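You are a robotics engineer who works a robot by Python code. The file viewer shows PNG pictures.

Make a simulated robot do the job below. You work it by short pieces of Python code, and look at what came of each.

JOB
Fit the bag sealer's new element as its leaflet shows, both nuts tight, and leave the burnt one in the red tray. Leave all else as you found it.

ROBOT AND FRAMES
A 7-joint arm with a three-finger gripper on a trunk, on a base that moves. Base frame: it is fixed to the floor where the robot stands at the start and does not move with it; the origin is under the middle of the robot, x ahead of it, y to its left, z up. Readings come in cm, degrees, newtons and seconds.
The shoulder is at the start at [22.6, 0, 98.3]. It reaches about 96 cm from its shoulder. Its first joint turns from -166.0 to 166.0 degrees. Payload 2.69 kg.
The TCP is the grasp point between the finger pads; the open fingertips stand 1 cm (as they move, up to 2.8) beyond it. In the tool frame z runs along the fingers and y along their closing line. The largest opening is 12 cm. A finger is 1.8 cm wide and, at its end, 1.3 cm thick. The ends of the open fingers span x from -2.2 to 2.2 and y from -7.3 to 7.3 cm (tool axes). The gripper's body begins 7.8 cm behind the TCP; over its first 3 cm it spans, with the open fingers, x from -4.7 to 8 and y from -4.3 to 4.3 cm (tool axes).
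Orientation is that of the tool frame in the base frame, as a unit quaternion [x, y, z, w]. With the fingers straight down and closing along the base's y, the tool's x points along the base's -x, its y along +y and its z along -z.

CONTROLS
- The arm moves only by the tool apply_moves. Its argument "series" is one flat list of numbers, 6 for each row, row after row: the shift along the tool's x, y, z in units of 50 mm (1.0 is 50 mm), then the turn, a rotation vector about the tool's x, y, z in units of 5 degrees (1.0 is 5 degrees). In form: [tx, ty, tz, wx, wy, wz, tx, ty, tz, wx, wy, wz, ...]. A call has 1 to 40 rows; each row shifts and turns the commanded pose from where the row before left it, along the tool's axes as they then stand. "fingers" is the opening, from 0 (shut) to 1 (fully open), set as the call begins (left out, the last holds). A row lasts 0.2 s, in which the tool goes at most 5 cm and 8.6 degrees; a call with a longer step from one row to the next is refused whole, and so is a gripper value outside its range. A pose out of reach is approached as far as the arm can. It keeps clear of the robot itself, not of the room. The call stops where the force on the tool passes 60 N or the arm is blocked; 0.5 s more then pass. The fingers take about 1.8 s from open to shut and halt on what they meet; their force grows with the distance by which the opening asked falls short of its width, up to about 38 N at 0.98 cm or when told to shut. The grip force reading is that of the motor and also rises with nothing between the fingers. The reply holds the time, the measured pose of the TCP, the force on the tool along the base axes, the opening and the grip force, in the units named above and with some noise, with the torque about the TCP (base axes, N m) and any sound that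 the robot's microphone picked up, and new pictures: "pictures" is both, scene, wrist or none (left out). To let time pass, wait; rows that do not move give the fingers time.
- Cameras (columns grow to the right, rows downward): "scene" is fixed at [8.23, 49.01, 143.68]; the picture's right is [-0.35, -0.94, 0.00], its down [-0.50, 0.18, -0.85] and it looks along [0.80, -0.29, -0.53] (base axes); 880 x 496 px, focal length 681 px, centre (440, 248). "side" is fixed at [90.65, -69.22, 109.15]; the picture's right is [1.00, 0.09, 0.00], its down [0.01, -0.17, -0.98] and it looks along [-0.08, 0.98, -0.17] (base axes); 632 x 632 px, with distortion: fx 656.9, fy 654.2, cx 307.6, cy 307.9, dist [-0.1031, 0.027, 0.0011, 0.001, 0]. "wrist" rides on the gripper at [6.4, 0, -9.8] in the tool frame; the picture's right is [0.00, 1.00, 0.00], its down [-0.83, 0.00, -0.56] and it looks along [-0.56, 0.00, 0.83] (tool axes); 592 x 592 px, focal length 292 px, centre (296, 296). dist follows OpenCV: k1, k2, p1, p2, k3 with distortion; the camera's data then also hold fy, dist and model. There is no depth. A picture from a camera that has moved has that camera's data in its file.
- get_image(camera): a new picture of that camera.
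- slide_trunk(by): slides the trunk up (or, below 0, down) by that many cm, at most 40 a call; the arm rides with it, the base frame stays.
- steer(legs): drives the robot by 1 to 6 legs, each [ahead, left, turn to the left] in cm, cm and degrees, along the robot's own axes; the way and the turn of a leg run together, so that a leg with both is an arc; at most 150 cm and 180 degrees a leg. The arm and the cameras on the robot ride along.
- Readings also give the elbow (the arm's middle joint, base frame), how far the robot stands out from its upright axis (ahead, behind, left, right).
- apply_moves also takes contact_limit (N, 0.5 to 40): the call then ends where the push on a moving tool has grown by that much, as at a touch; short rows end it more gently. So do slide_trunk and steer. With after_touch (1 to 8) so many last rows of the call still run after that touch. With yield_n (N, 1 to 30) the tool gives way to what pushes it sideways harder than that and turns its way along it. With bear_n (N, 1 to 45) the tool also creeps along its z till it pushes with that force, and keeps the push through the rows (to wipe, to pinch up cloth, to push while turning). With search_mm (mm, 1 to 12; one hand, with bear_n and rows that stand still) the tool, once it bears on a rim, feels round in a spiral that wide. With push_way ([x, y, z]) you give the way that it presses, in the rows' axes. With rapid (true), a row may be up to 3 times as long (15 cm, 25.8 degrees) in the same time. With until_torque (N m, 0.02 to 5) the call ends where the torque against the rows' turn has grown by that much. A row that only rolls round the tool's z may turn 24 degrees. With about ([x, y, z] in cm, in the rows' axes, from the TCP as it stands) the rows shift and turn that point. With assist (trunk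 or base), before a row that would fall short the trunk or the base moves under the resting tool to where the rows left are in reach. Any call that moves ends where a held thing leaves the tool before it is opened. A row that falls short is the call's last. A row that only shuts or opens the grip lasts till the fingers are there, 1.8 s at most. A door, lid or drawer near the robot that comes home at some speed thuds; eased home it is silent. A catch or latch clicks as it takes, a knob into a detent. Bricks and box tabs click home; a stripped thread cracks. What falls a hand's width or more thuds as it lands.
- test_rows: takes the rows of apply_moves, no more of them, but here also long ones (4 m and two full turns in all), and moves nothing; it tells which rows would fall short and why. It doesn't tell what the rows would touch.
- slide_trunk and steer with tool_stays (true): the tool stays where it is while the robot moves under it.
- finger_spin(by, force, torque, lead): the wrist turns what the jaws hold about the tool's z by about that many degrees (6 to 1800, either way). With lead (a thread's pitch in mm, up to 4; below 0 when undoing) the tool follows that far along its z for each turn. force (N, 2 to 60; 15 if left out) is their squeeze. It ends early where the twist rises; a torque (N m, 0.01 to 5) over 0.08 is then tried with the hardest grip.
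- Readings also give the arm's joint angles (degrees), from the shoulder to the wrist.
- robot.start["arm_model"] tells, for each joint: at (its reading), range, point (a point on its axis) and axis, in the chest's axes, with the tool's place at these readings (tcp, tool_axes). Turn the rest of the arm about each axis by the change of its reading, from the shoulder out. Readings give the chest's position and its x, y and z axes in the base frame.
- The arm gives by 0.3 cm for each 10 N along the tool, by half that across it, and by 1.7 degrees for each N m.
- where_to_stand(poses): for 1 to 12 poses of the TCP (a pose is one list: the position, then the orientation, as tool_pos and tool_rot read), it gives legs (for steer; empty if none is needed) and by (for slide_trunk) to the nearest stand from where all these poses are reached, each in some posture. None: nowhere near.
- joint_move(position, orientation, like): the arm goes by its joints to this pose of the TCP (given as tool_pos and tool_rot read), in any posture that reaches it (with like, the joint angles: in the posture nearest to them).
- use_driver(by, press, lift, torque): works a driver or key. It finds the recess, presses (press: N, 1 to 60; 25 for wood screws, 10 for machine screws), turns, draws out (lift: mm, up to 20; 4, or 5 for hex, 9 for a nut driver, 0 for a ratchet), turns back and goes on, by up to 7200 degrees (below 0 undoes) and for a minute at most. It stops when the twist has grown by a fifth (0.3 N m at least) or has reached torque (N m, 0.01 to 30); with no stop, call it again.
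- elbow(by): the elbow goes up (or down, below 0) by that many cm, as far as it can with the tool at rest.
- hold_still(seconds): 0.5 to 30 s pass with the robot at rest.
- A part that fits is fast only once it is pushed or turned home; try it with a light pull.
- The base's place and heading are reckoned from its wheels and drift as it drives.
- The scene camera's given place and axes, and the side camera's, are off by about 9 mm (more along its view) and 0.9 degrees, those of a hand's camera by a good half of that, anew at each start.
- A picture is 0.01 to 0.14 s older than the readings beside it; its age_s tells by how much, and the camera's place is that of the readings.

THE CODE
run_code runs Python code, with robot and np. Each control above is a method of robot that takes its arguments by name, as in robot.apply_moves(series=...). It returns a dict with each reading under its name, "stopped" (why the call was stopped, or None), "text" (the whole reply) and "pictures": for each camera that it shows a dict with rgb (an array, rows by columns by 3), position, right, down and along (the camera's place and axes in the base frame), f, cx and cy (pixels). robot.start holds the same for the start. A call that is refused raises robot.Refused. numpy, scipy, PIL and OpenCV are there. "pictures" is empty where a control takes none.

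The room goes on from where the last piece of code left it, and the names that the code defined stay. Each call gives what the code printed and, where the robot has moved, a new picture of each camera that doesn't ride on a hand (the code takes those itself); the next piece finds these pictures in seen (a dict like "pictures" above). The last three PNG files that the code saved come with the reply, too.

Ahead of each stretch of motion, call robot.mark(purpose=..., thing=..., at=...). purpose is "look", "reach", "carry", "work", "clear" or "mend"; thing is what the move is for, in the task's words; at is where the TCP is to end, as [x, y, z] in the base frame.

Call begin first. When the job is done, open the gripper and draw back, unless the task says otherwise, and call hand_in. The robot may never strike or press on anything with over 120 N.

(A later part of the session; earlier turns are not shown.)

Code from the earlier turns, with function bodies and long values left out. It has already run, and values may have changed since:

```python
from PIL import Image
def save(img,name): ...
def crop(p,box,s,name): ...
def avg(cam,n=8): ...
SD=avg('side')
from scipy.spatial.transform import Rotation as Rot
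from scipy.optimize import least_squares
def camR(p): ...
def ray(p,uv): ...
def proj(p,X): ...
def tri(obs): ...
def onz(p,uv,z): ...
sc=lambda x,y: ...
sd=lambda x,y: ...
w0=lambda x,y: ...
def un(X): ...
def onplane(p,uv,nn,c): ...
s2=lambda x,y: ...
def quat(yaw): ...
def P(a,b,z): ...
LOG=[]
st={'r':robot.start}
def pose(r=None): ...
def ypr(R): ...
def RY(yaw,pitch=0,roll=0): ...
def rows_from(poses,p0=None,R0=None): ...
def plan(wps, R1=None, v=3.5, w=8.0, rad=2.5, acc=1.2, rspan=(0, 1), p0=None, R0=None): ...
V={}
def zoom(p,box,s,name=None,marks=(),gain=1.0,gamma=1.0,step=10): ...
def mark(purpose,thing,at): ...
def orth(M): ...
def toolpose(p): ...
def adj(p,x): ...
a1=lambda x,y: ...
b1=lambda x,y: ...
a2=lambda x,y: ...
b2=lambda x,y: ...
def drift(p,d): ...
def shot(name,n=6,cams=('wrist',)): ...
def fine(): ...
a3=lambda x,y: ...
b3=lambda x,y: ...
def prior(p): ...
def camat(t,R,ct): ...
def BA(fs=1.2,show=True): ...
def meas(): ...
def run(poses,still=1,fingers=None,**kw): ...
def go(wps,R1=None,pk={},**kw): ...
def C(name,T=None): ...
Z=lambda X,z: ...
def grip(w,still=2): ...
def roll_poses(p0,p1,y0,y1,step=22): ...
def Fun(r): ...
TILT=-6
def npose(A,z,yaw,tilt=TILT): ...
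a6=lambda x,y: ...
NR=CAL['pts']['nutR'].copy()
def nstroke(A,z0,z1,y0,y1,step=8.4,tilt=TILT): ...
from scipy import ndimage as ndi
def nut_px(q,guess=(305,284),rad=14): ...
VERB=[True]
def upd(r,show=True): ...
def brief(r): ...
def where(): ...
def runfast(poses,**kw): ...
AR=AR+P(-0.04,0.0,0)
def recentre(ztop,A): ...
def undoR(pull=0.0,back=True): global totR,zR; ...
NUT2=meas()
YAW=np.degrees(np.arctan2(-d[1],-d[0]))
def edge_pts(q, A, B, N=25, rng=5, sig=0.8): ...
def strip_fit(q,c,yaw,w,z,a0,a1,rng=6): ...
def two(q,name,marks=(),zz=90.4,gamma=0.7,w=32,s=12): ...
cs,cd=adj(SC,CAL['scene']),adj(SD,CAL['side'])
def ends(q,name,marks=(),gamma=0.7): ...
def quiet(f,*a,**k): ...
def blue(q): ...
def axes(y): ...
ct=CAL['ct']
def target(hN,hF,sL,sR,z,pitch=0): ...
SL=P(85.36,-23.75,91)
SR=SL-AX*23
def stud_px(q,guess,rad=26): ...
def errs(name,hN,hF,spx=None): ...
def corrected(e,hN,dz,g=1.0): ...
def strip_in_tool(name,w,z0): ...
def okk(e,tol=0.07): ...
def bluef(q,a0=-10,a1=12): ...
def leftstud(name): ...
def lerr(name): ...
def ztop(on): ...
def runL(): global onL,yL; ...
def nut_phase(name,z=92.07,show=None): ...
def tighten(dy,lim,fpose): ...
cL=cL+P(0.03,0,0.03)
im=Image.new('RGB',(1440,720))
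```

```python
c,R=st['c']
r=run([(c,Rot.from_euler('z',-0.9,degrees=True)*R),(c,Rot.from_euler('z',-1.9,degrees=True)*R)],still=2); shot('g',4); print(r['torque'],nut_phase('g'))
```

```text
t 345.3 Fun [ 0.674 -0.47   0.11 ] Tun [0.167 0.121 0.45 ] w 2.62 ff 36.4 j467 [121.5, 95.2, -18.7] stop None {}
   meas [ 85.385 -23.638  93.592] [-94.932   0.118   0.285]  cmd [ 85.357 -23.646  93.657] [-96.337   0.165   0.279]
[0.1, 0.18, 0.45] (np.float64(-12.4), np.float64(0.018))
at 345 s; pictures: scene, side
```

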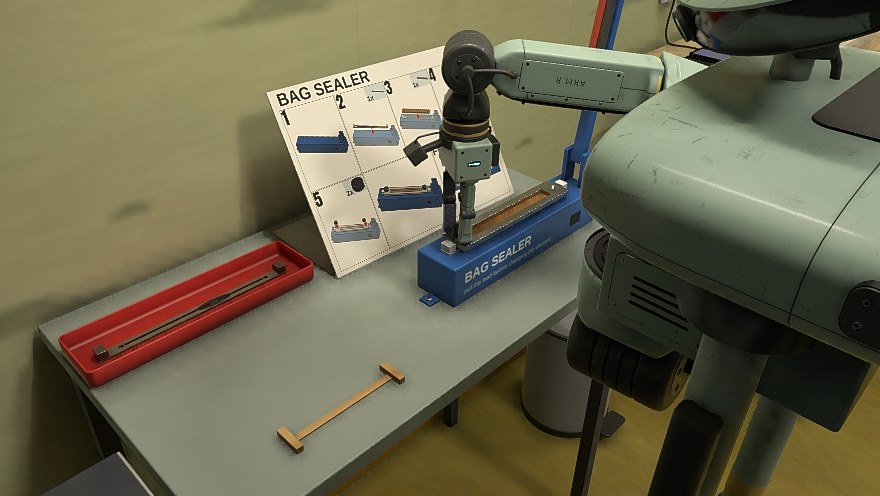

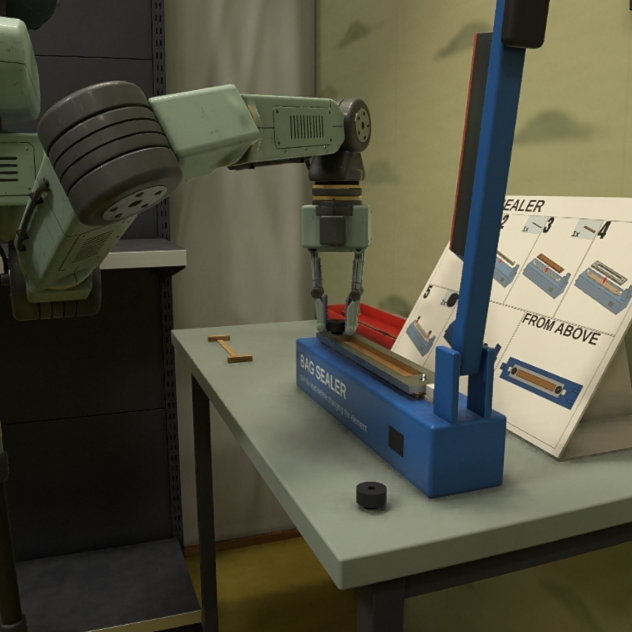

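```python
mark('clear','left nut',Z(SL,98))
grip(3.9,still=1)
print(nut_phase('g'), (shot('g',4),nut_phase('g'))[1])
A=Z(NUT2[0]+NUT2[1].apply([0.03,0.04,2.2]),0)
p,R=npose(A,88.0,-65)
mark('reach','right nut',Z(p,85.2))
st['c']=meas()
r=go([Z(st['c'][0],97.3),P(76.5,-40,96),Z(p,92),p],R,pk=dict(rad=4,rspan=(0.1,0.8)))
shot('g',cams=('wrist',)); q=C('g'); px,sz=nut_px(q,proj(q,Z(A,83.72)),10); X=onz(q,px,83.72); print(px,sz,un(X),un(A))
zoom(q,(200,150,400,400),4,'a.png',gamma=0.7,marks=[px])
```

```text
t 346.1 Fun [0.141 0.254 0.3  ] Tun [ 0.018 -0.008  0.01 ] w 3.88 ff 0.1 j467 [121.5, 95.0, -17.9] stop None {}
   meas [ 85.343 -23.703  93.557] [-95.902   0.125   0.171]  cmd [ 85.357 -23.646  93.657] [-96.337   0.165   0.279]
(np.float64(-12.4), np.float64(0.018)) (np.float64(-12.5), np.float64(0.018))
t 349.3 Fun [-0.815  0.381  0.2  ] Tun [0.013 0.005 0.03 ] w 3.88 ff 0.1 j467 [105.9, 97.2, -94.4] stop None {}
   meas [ 75.928 -54.053  88.256] [-64.803  -5.951   0.048]  cmd [ 75.97  -53.767  87.988] [-65.  -6.   0.]
[302.889 245.877] [11.802 13.248] [ 75.933 -54.142  83.72 ] [ 75.97  -53.997   0.   ]
at 349 s; pictures: scene, side, a.png
```

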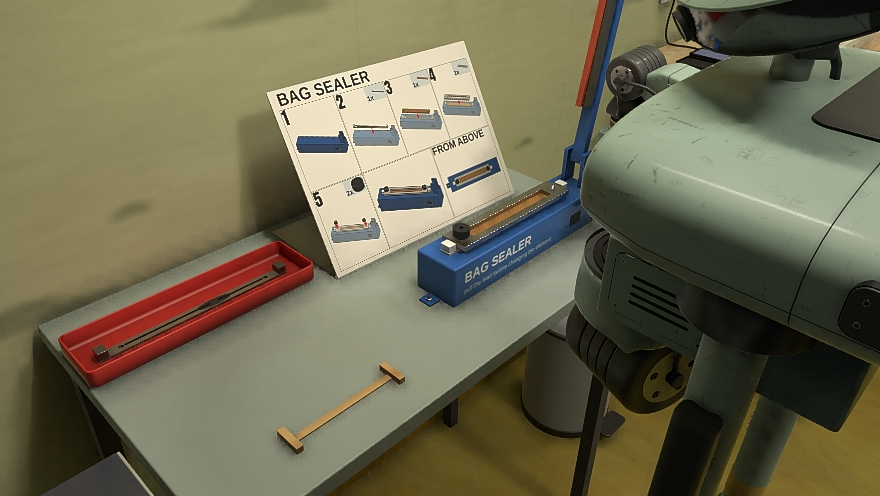

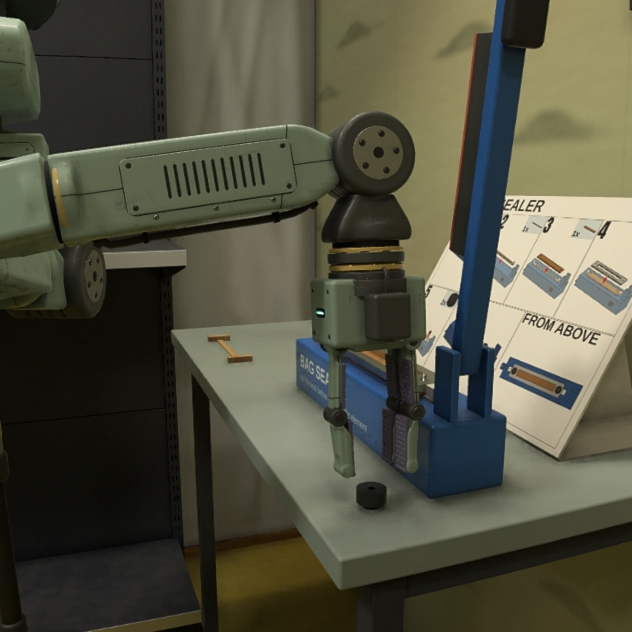

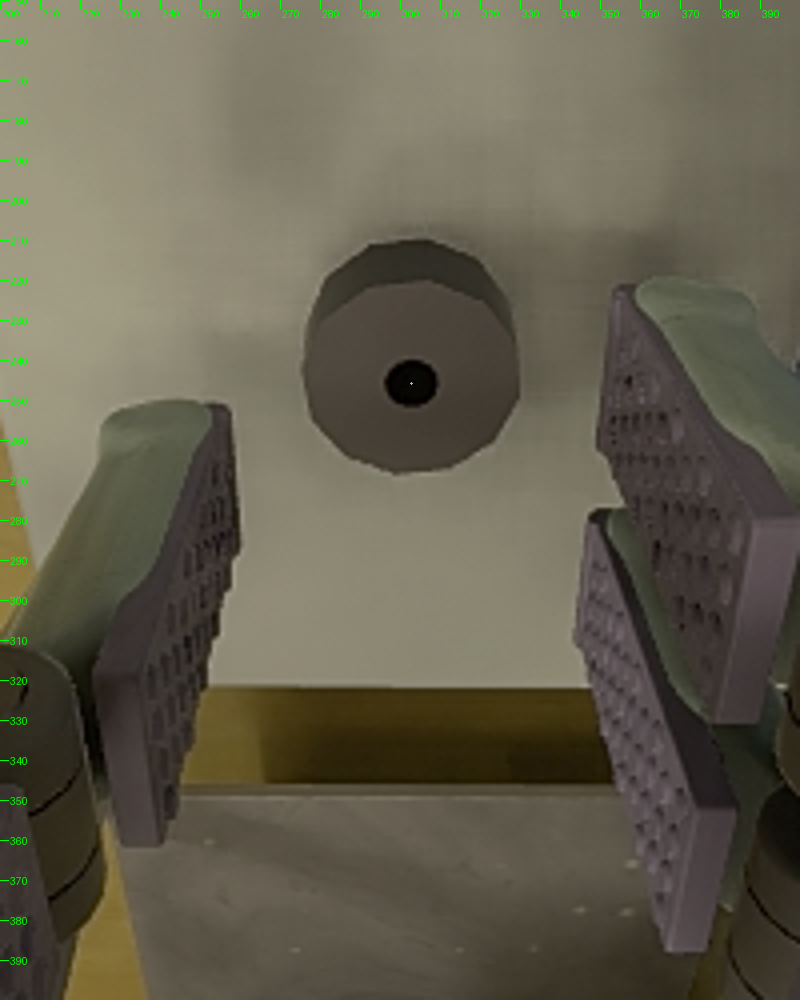

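```python
st['c']=prior(V['g'])
A=Z(X-RY(-65).apply([0.03,0.04,0]),0); p,R=npose(A,85.27,-65)
go([p],R,fingers=3.5/12,still=1,pk=dict(v=1.0,acc=0.6))
shot('r0',4); px,sz=nut_px(V['r0']); print(px,sz)
dy=onz(ct,px,1.55)[1]-0.035; print('dy',dy)
assert abs(dy)<0.3 and 15<sz[1]<17.5
r=run([(st['c'][0]+R.apply([0,dy,0]),R)],fingers=2.05/12,still=3)
shot('r1',cams=('wrist','side')); print(nut_px(V['r1']))
im=Image.new('RGB',(1440,800)); im.paste(zoom(V['r0'],(260,225,350,325),8,gamma=0.6),(0,0)); im.paste(zoom(V['r1'],(260,225,350,325),8,gamma=0.6),(720,0)); im.save('a.png')
zoom(V['r1_side'],(330,450,420,530),9,'c.png',gamma=0.7)
```

```text
t 350.7 Fun [-0.156  0.846  0.5  ] Tun [-0.013 -0.005  0.02 ] w 3.47 ff 0.0 j467 [108.1, 94.9, -93.1] stop None {}
   meas [ 76.044 -53.703  85.068] [-64.926  -6.087   0.008]  cmd [ 75.893 -53.942  85.258] [-65.  -6.  -0.]
[304.053 291.026] [12.207 16.034]
dy -0.033207149151154164
t 352.1 Fun [0.042 0.113 0.35 ] Tun [ 0.001 -0.045  0.02 ] w 2.68 ff 19.0 j467 [108.2, 94.9, -92.8] stop None {}
   meas [ 75.919 -53.749  85.143] [-65.178  -6.04    0.055]  cmd [ 75.86  -53.942  85.258] [-65.  -6.  -0.]
(array([304.079, 291.086]), array([12.309, 15.947]))
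at 352 s; pictures: scene, side, a.png, c.png
```

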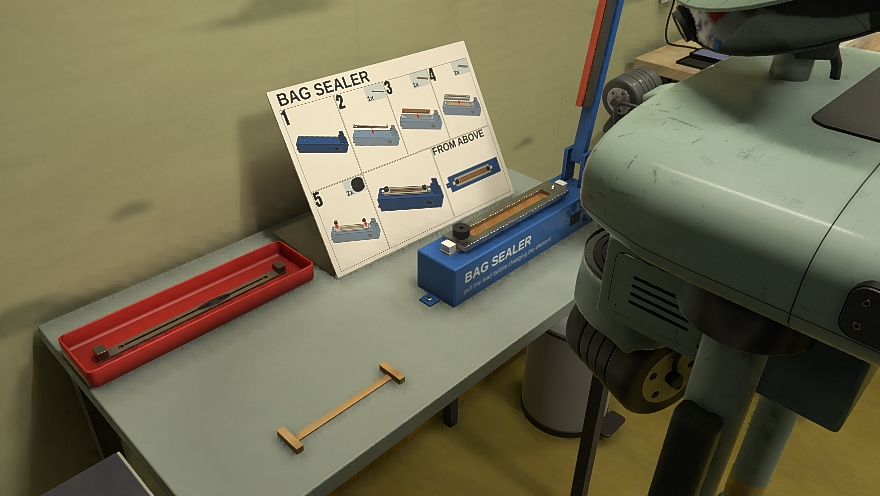

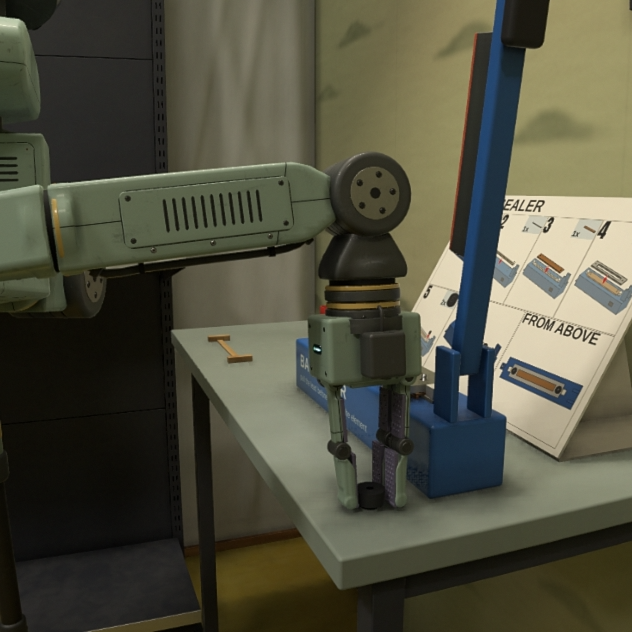

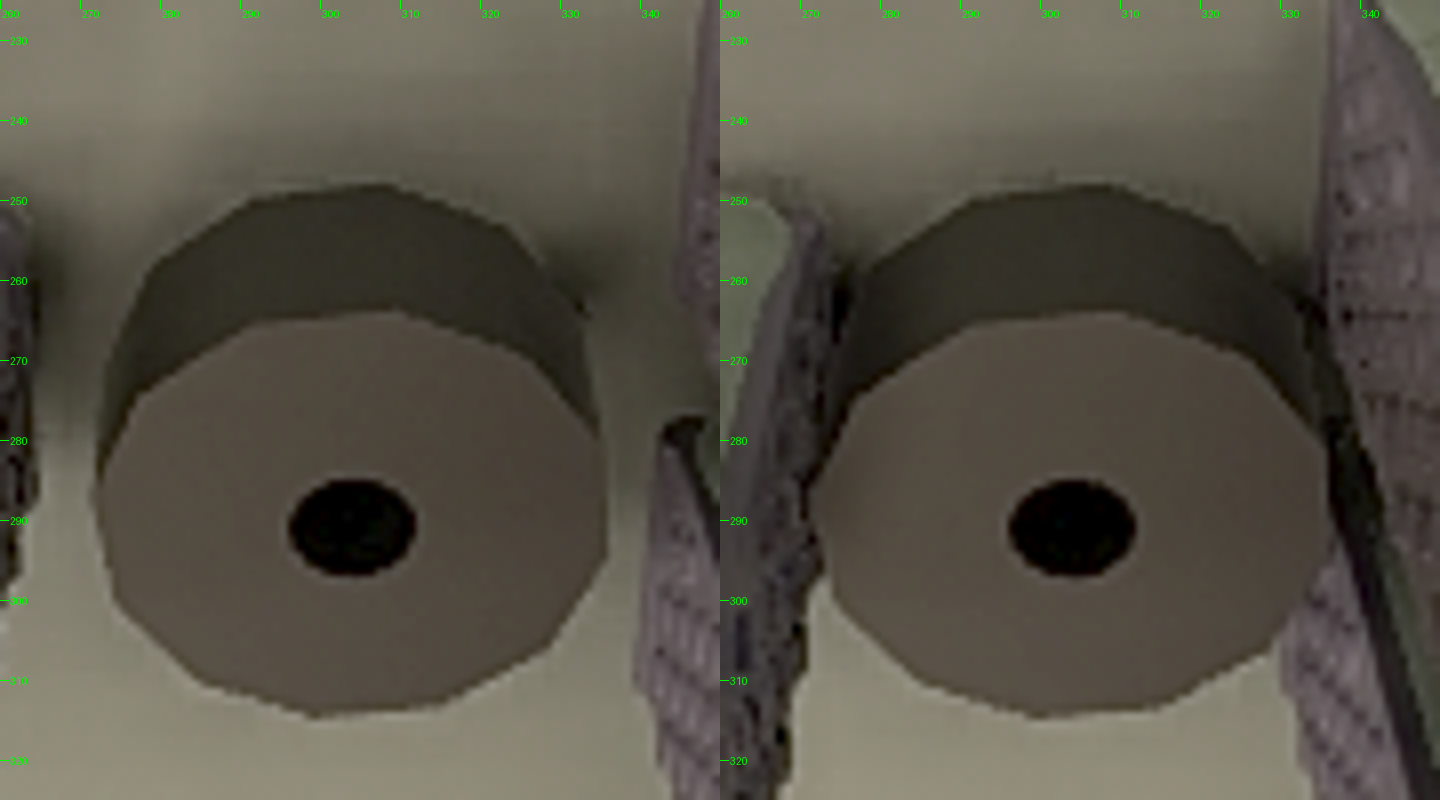

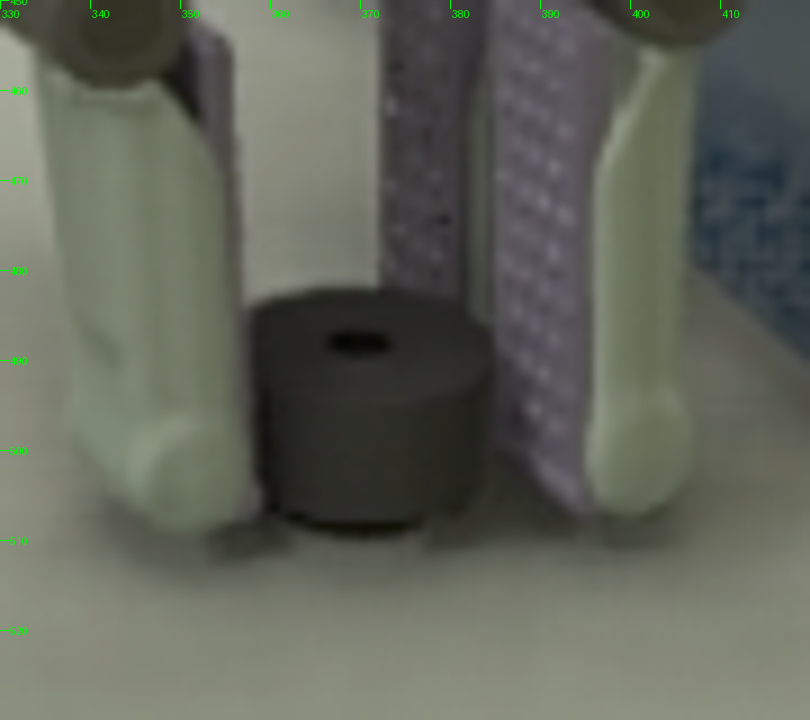

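```python
px=nut_px(V['r1'])[0]; o,d=ray(ct,px); dep=(onz(ct,(305.2,284.3),1.55)-o)@ct['along']; nt=o+d*dep/(d@ct['along'])
nb=nt+1.72*RY(0,TILT).inv().apply([0,0,-1]); print(dep,nt,nb)
R=RY(-65,TILT); p=Z(SR,91.3)-R.apply(nb); print(un(p))
mark('carry','right nut',Z(p,93.95))
st['c']=meas()
r=go([Z(st['c'][0],90),P(76.2,-46.2,96.3),Z(p,96.3)+P(0,0.3,0),p],R,pk=dict(rad=2.5,acc=1.0,v=3),still=2)
shot('r2',cams=('wrist','side','scene')); print(nut_px(V['r2']))
def rfeat(name,show=None):
    t,R=prior(V[name])
    for it in range(3):
        q=C(name,(t,R)); c,y,pts=bluef(q,-16,-8); ax,ay=axes(y)
        X=np.array([onz(q,p,88.7) for p in pts])-c; b=X@ay; w=np.median(b[b>0])-np.median(b[b<0])
        if it<2: t=t+[0,0,(q['position'][2]-88.7)*(7.88/w-1)]
    o=c-ax*((c-SR)@ax)
    def line(a,z,b0,b1):
        pp=edge_pts(q,Z(o+ax*a+ay*b0,z),Z(o+ax*a+ay*b1,z),8,7); return np.median([(onz(q,p,z)-o)@ax for p in pp]),pp
    s,p1=line(1.8,90.34,-0.8,0.8); k1,p2=line(-5.1,89.03,1.35,1.75); k2,p3=line(-5.1,89.03,-1.75,-1.35)
    if show: zoom(q,(200,130,420,400),4,show,gamma=0.7,marks=[pts,p1,p2,p3])
    return dict(T=(t,R),q=q,o=o,ax=ax,ay=ay,seam=s,cheek=np.array([k1,k2]),dz=t[2]-prior(V[name])[0][2])
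f=rfeat('v6','a.png'); Xn=onz(f['q'],(303.06,255.0),92.07)-f['o']; ref=dict(lat=Xn@f['ay'],seam=Xn@f['ax']-f['seam'],cheek=Xn@f['ax']-f['cheek']); print(ref,f['dz'])
def rerr(name,show=None):
    f=rfeat(name,show); t,R=f['T']; X=t+R.apply(nb); Xn=X-f['o']
    e=dict(lat=ref['lat']-Xn@f['ay'],seam=ref['seam']-(Xn@f['ax']-f['seam']),cheek=ref['cheek']-(Xn@f['ax']-f['cheek']),zb=X[2],dz=f['dz']); print('   needs',e); return e
e=rerr('r2','b.png')
im=Image.new('RGB',(1440,720)); im.paste(zoom(V['r2_side'],(395,335,455,395),12,gamma=0.7),(0,0)); im.paste(zoom(V['r2_scene'],(525,150,585,210),12,gamma=0.6),(720,0)); im.save('c.png')
```

```text
11.744167427488069 [-0.197 -0.002  1.399] [-0.017 -0.002  3.109]
[ 85.23  -46.407  94.391]
t 354.8 Fun [0.248 0.458 0.09 ] Tun [-0.019  0.031  0.02 ] w 2.68 ff 19.0 j467 [101.4, 100.1, -82.1] stop None {}
   meas [ 85.182 -46.362  94.213] [-65.096  -5.938   0.097]  cmd [ 85.23  -46.407  94.391] [-65.  -6.  -0.]
(array([304.106, 291.109]), array([12.318, 15.947]))
{'lat': np.float64(0.022213802985968697), 'seam': np.float64(-1.7868432835565249), 'cheek': array([5.506, 5.515])} 0.06238130166569533
   needs {'lat': np.float64(0.01683225770598751), 'seam': np.float64(-0.034976208343950654), 'cheek': array([-0.074, -0.065]), 'zb': np.float64(91.26622104498124), 'dz': np.float64(0.14384701805617794)}
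at 355 s; pictures: scene, side, a.png, b.png, c.png
```

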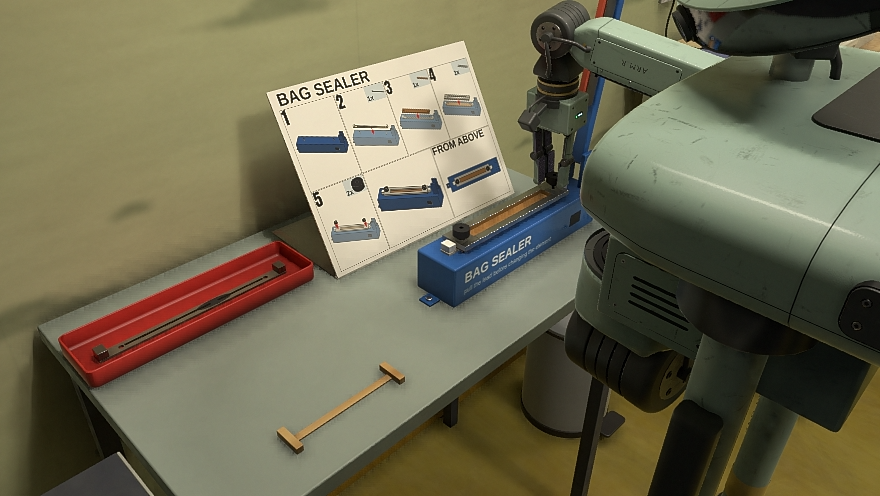

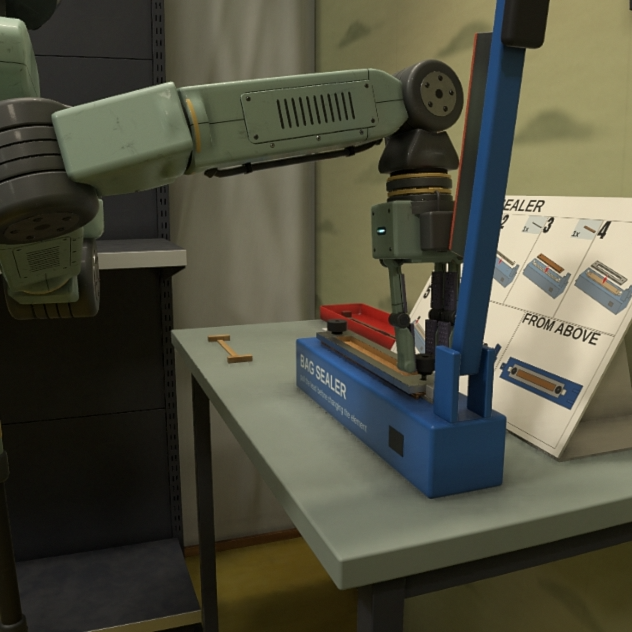

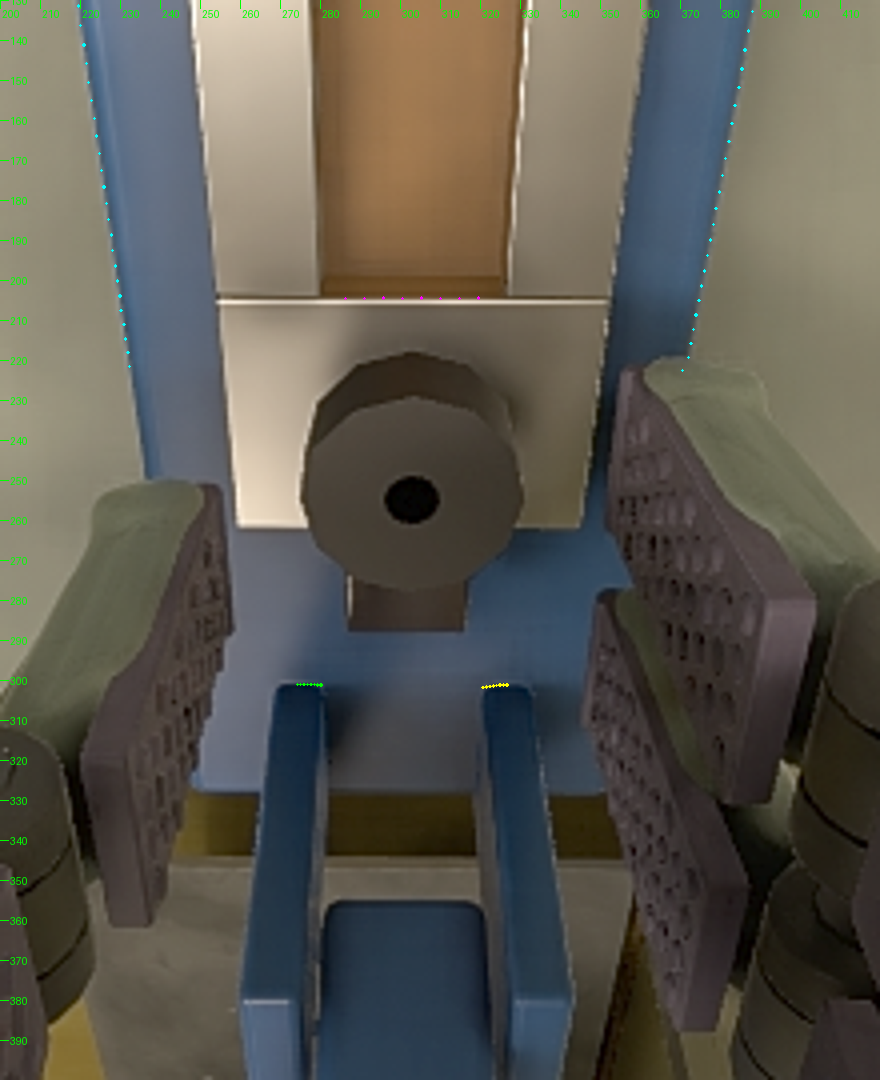

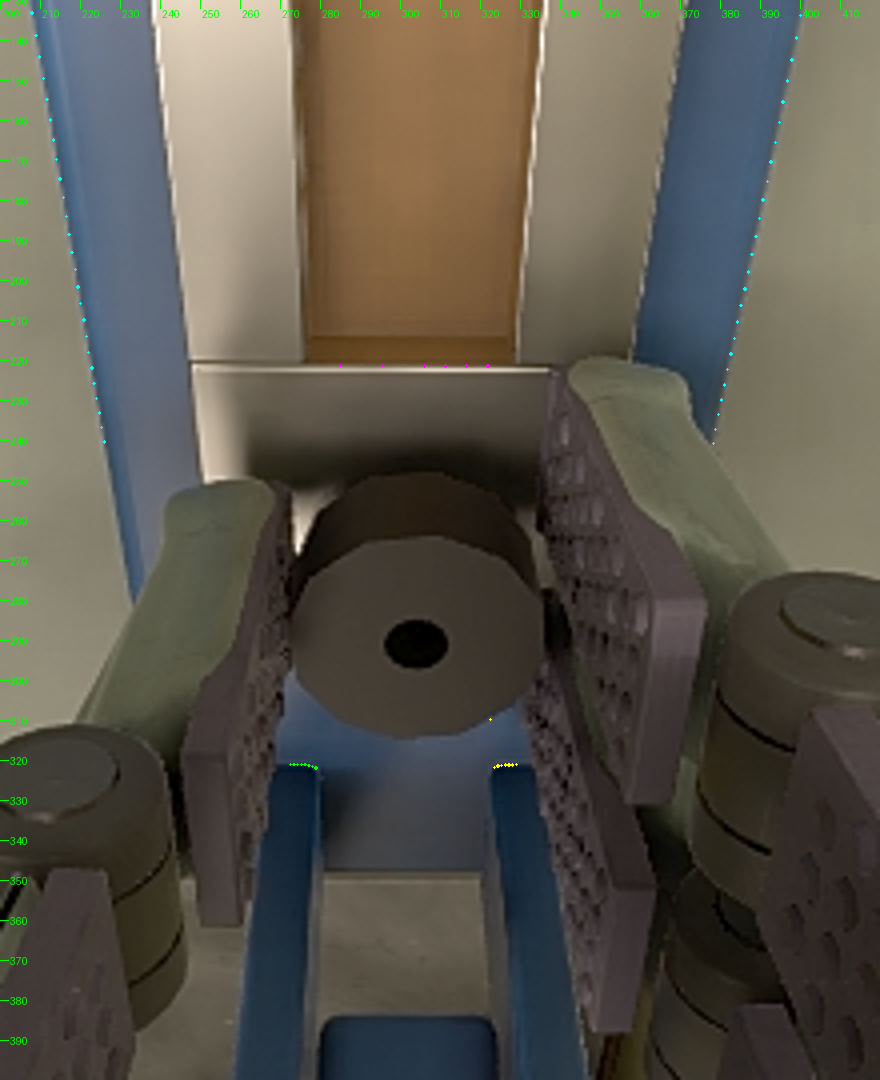

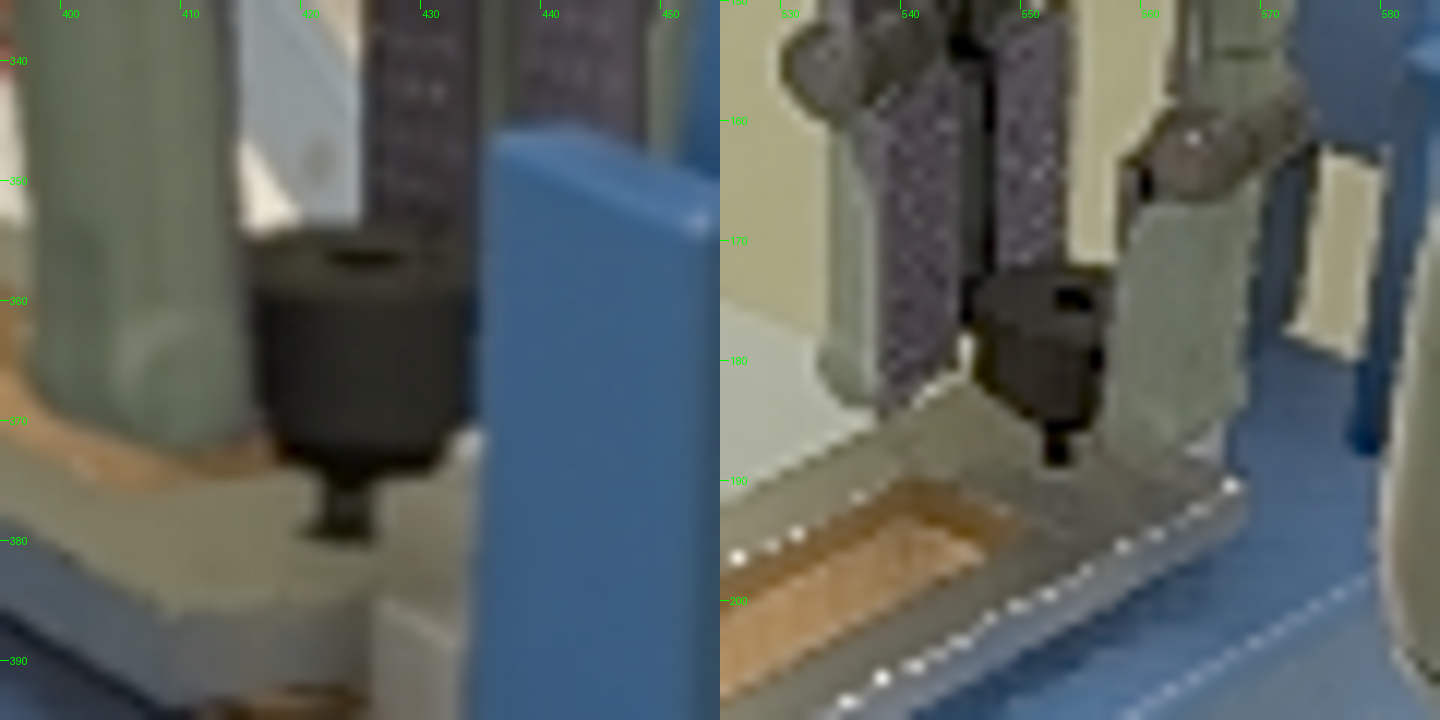

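```python
p=st['c'][0]+P(0.01,-0.02,-0.05); R=st['c'][1]
r=run([(p,R)]+plan([p+[0,0,-0.7]],R,p0=p,R0=R,v=0.1),still=0,contact_limit=5)
shot('r3',cams=('wrist','side','scene')); print(nut_px(V['r3'])); e=rerr('r3')
im=Image.new('RGB',(1440,720)); im.paste(zoom(V['r3_side'],(395,335,455,395),12,gamma=0.7),(0,0)); im.paste(zoom(V['r3_scene'],(525,150,585,210),12,gamma=0.6),(720,0)); im.save('c.png')
print(proj(cd,np.array([NR,NR+[0,0,.42]])),proj(cs,np.array([NR,NR+[0,0,.42]])))
```

```text
t 356.7 Fun [ 1.208 -0.013 -0.6  ] Tun [-0.028  0.035  0.03 ] w 2.63 ff 19.3 j467 [101.7, 100.0, -81.9] stop stopped in row 7: the force on the tool changed by as much as was asked; the commanded pose now lies on the row's line, as far along as the tool got {}
   meas [ 85.209 -46.362  94.088] [-65.132  -5.977   0.024]  cmd [ 85.209 -46.362  94.088] [-65.132  -5.977   0.024]
(array([304.166, 290.057]), array([12.313, 16.014]))
   needs {'lat': np.float64(0.019299419180657466), 'seam': np.float64(-0.07724374975972914), 'cheek': array([-0.125, -0.124]), 'zb': np.float64(90.98521014610381), 'dz': np.float64(-0.012289920874565041)}
[[424.638 363.068]
 [424.767 358.955]] [[553.379 178.862]
 [553.643 176.633]]
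at 357 s; pictures: scene, side, c.png
```

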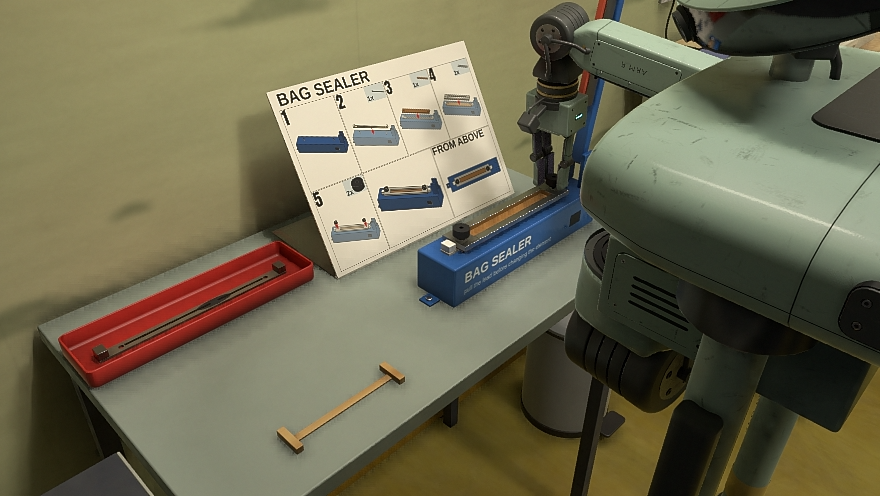

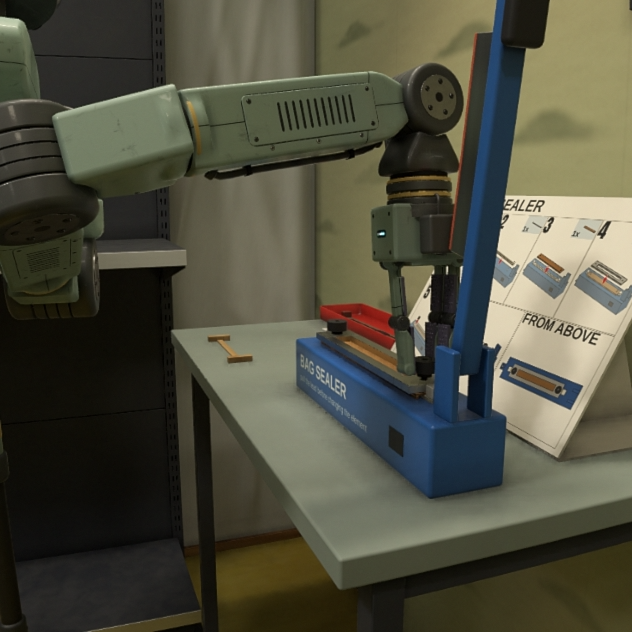

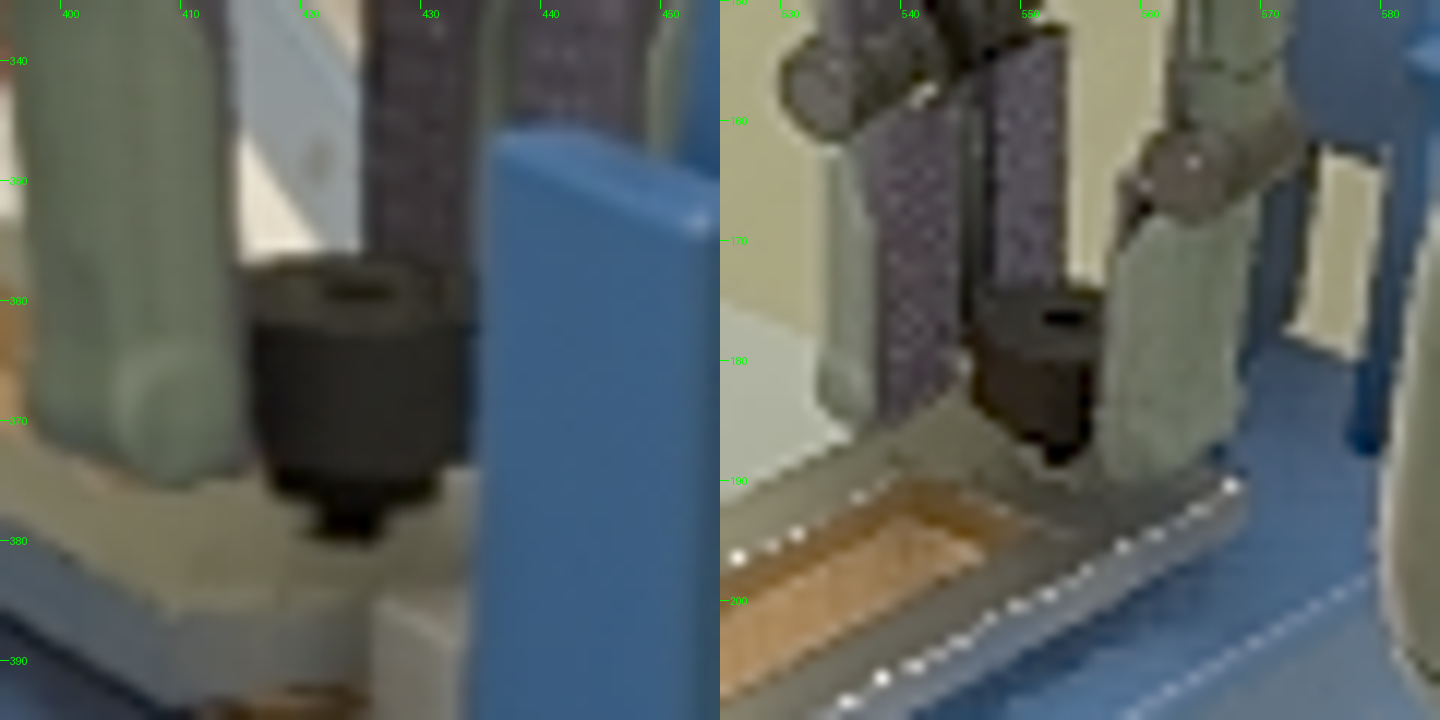

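```python
mark('work','right nut',npose(AR,93.6,-65)[0])
t,R=st['c']; nb2=nb+[-0.09,0,0.18]; c0=t+R.apply(nb2)
def about(y,dz): R=RY(y,TILT); return (c0+[0,0,dz]-R.apply(nb2),R)
pl=[about(-65,-0.15)]+[about(y,-0.15-0.02*(i+1)/7) for i,y in enumerate([-70,-80,-91,-102,-113,-124,-130])]
r=run(pl,still=2,until_torque=0.3)
shot('g',4); print(nut_px(V['g']))
if not r['stopped']:
    r=run([about(-130,0.18)],still=3)
shot('g',cams=('wrist','side')); print(nut_px(V['g']))
zoom(V['g_side'],(395,335,455,395),12,'c.png',gamma=0.7)
```

```text
t 358.8 Fun [-2.819  2.258  4.22 ] Tun [ 0.044  0.046 -0.01 ] w 2.63 ff 18.8 j467 [94.9, 101.8, -20.5] stop None {}
   meas [ 85.513 -46.607  93.976] [-130.016   -6.133   -0.133]  cmd [ 85.617 -46.623  93.918] [-130.   -6.    0.]
(array([304.095, 289.944]), array([12.377, 16.101]))
t 359.7 Fun [-2.355  1.809 -4.23 ] Tun [ 0.026  0.032 -0.01 ] w 2.63 ff 18.6 j467 [94.9, 101.8, -20.5] stop None {}
   meas [ 85.513 -46.608  93.983] [-130.024   -6.129   -0.233]  cmd [ 85.617 -46.623  94.268] [-130.   -6.    0.]
(array([304.075, 289.971]), array([12.358, 16.068]))
at 360 s; pictures: scene, side, c.png
```

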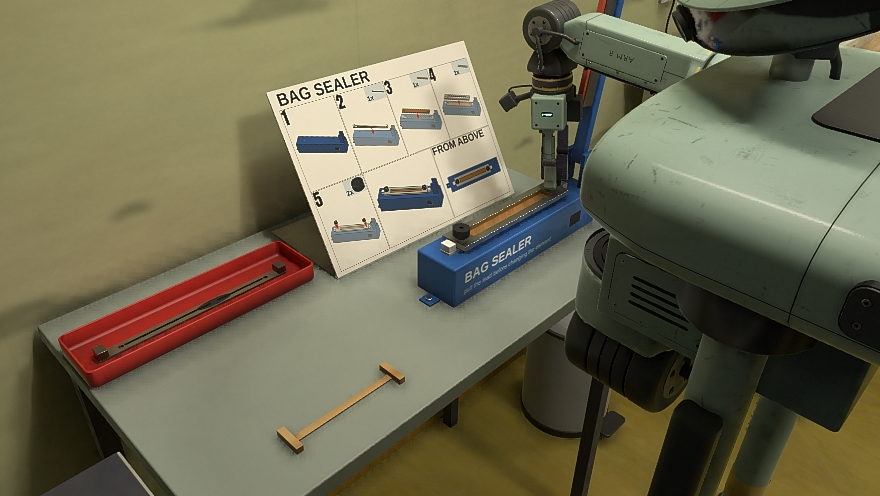

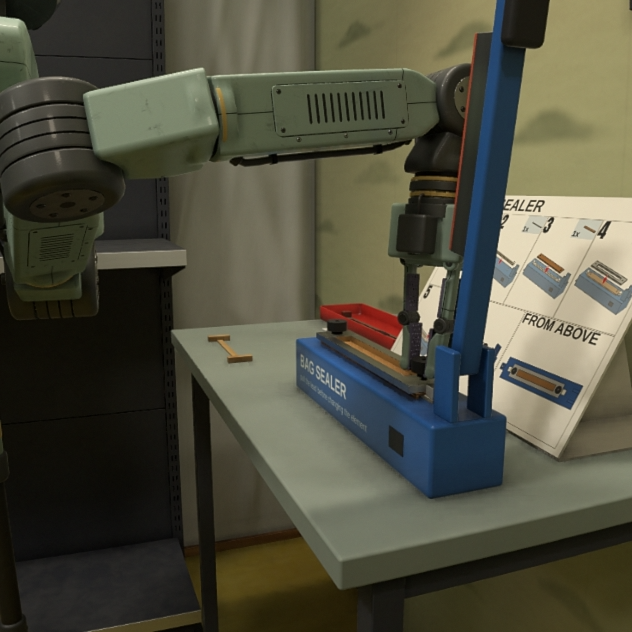

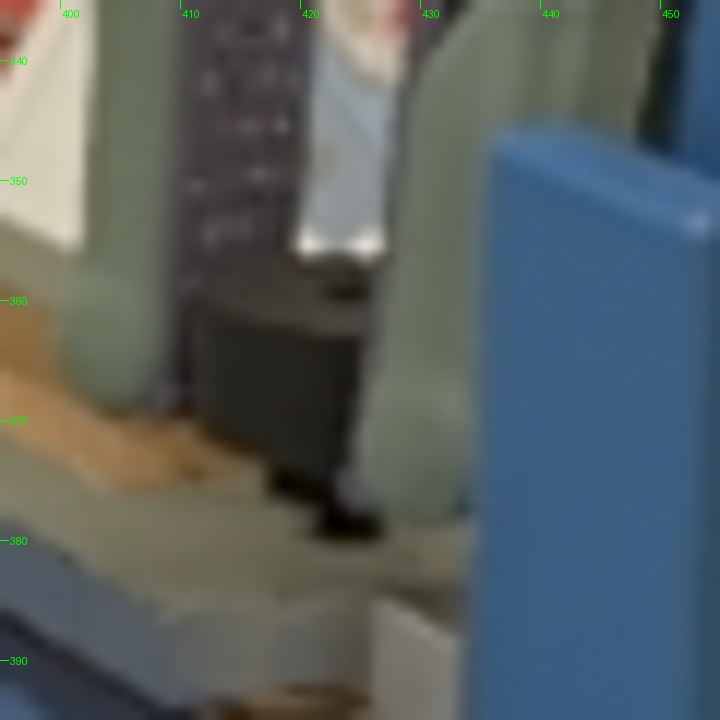

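```python
VERB[0]=False
onR=65; yR=-130
def regripR(w=2.1):
    z=ztop(onR)+1.55
    r=run([st['c']]+nstroke(AR,z,z,yR,2,15),fingers=3.6/12,still=0)
    if r['stopped'] or not recentre(ztop(onR),AR): return None
    run([npose(AR,z,2)],fingers=w/12,still=2); return z
for k in range(10):
    z=regripR()
    if z is None: print('halt'); break
    r=run(nstroke(AR,z,z-0.036,2,-130,15),still=0,until_torque=0.15)
    y=ypr(meas()[1])[0]; onR+=2-y; yR=y if r['stopped'] else -130
    print('>>>',onR,Fun(r),r['torque'],nut_px(shot('g',2))[0],r['finger_force'])
    if r['stopped'] or np.linalg.norm(Fun(r))>12: break
VERB[0]=True; where()
shot('g',cams=('wrist','side'))
zoom(V['g_side'],(395,335,455,395),12,'c.png',gamma=0.7)
```

```text
nut px [305.922 286.259] [12.92  16.101] meas off [ 0.007 -0.035  0.   ] cmd off [-0.061 -0.011  0.023] True
>>> 197.20113230199055 [-3.384 -0.625  1.   ] [-0.1, 0.06, 0.02] [304.524 284.112] 18.4
   nut px [303.808 283.623] [13.04  16.374] meas off [-0.08  -0.034  0.   ] cmd off [ 0.14  -0.002 -0.028] True
>>> 329.52245461335696 [1.013 4.053 0.3  ] [0.19, 0.12, 0.01] [305.129 284.317] 17.5
   nut px [310.412 284.617] [12.843 16.072] meas off [0.014 0.057 0.   ] cmd off [-0.148 -0.175  0.154] True
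>>> 461.7608998387513 [ 2.623 -4.54  -0.3  ] [0.03, 0.0, 0.0] [304.459 286.91 ] 15.6
   nut px [303.711 286.549] [13.087 16.159] meas off [-0.058  0.013  0.   ] cmd off [ 0.011  0.056 -0.025] True
>>> 593.9851979427108 [-3.128  1.574  0.5  ] [0.06, 0.0, 0.03] [305.244 286.444] 14.2
   nut px [304.751 286.905] [12.567 15.981] meas off [-0.034  0.045  0.   ] cmd off [-0.089  0.045  0.052] True
>>> 726.2347301722621 [-4.479  3.642 -0.7  ] [0.13, 0.17, 0.01] [304.592 285.312] 15.3
   nut px [303.841 280.601] [13.141 16.235] meas off [-0.02   0.018  0.   ] cmd off [ 0.143 -0.004  0.177] True
>>> 858.4055499877164 [-4.858  4.482 -0.5  ] [0.09, 0.2, 0.01] [304.832 286.508] 15.1
   nut px [305.413 285.291] [13.028 16.212] meas off [-0.014  0.1    0.   ] cmd off [ 0.063 -0.038 -0.067] True
>>> 990.7035034214516 [-2.353  2.757 -0.7  ] [-0.03, -0.06, 0.0] [305.05  285.435] 14.6
   nut px [307.017 287.486] [12.954 16.17 ] meas off [-0.008 -0.012  0.   ] cmd off [-0.138 -0.021  0.038] True
>>> 1122.7545292658801 [-4.781  3.231 -0.6  ] [0.01, 0.2, 0.0] [304.246 284.084] 15.5
   nut px [307.741 284.573] [12.978 16.347] meas off [-0.024 -0.028  0.   ] cmd off [ 0.043 -0.14  -0.06 ] True
>>> 1255.0901574071033 [-3.933 -0.147 -1.5  ] [-0.02, -0.06, -0.02] [305.224 284.906] 17.2
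   nut px [306.128 281.812] [12.697 15.923] meas off [-0.084 -0.019  0.   ] cmd off [-0.034 -0.03   0.293] True
>>> 1387.4162022549901 [-3.436 -3.802  3.4  ] [-0.11, 0.07, 0.02] [304.73  281.463] 15.8
   meas [ 85.36  -46.685  93.775] [-130.326   -6.324    0.11 ]  cmd [ 85.409 -46.682  93.64 ] [-130.   -6.    0.]
at 422 s; pictures: scene, side, c.png
```

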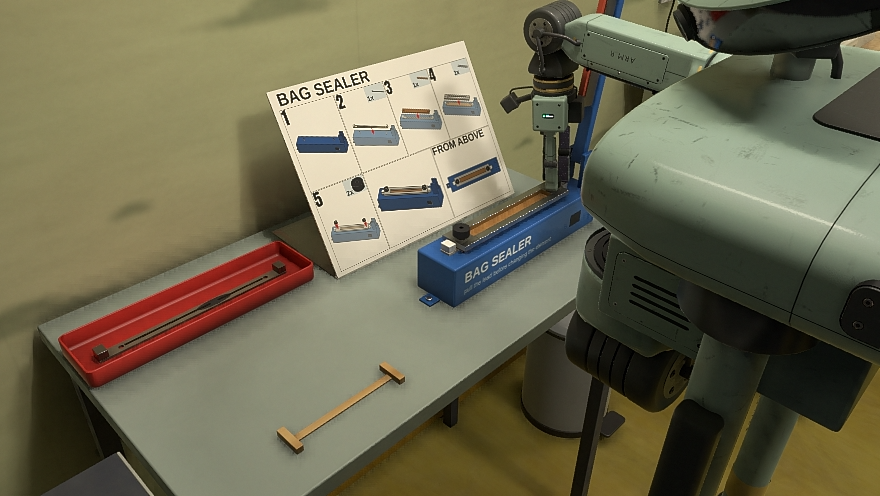

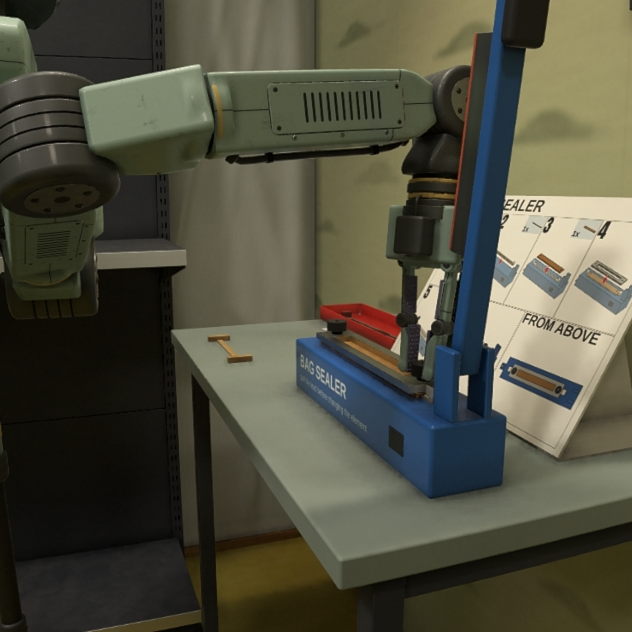

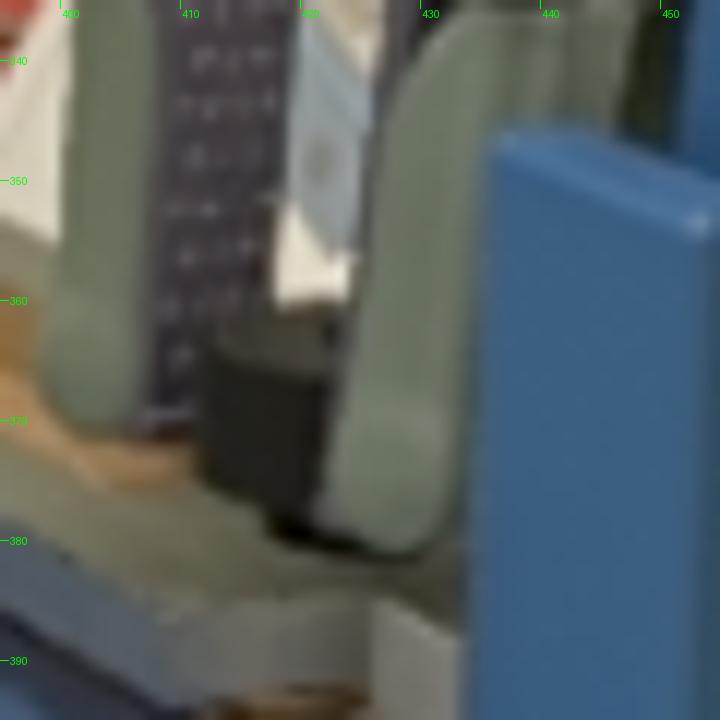

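```python
z=regripR(0)
if z is not None:
    ys=list(np.arange(-3,-68,-8.0))+list(np.arange(-70,-130.1,-2.0))
    r=run([npose(AR,z-0.036*(2-y)/132,y) for y in ys][:40],still=0,until_torque=0.55)
    y=ypr(meas()[1])[0]; print('total',onR+2-y)
    shot('g',cams=('wrist','side')); print(nut_phase('g'),nut_px(V['g']))
    im=Image.new('RGB',(1440,720)); im.paste(zoom(SD,(395,335,455,395),12,gamma=0.7),(0,0)); im.paste(zoom(V['g_side'],(395,335,455,395),12,gamma=0.7),(720,0)); im.save('c.png')
```

```text
t 426.1 Fun [-0.295  1.021  0.1  ] Tun [ 0.014 -0.018  0.   ] w 3.56 ff 0.1 j467 [103.0, 100.2, -149.6] stop None {}
   meas [ 85.075 -46.568  93.663] [ 2.131 -5.996 -0.187]  cmd [ 84.989 -46.688  93.639] [ 2. -6.  0.]
   nut px [302.391 283.55 ] [13.077 16.344] meas off [-0.045  0.051  0.   ] cmd off [0.131 0.069 0.023] True
t 426.8 Fun [-0.28   0.959  0.18 ] Tun [-0.018  0.008  0.01 ] w 2.58 ff 20.6 j467 [103.2, 100.2, -149.7] stop None {}
   meas [ 84.859 -46.576  93.668] [ 2.169 -6.014 -0.083]  cmd [ 84.989 -46.688  93.639] [ 2. -6.  0.]
t 435.9 Fun [-1.189  0.998  1.7  ] Tun [ 0.219  0.019 -0.08 ] w 2.58 ff 37.9 j467 [98.2, 100.7, -44.8] stop stopped in row 28: the torque grew by the amount asked; the commanded pose is now the measured one {}
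   meas [ 85.453 -46.458  93.657] [-104.018   -5.672    0.016]  cmd [ 85.453 -46.458  93.657] [-104.018   -5.672    0.016]
total 1493.434051349264
(np.float64(4.7), np.float64(0.02)) (array([304.338, 287.64 ]), array([12.668, 15.862]))
at 436 s; pictures: scene, side, c.png
```

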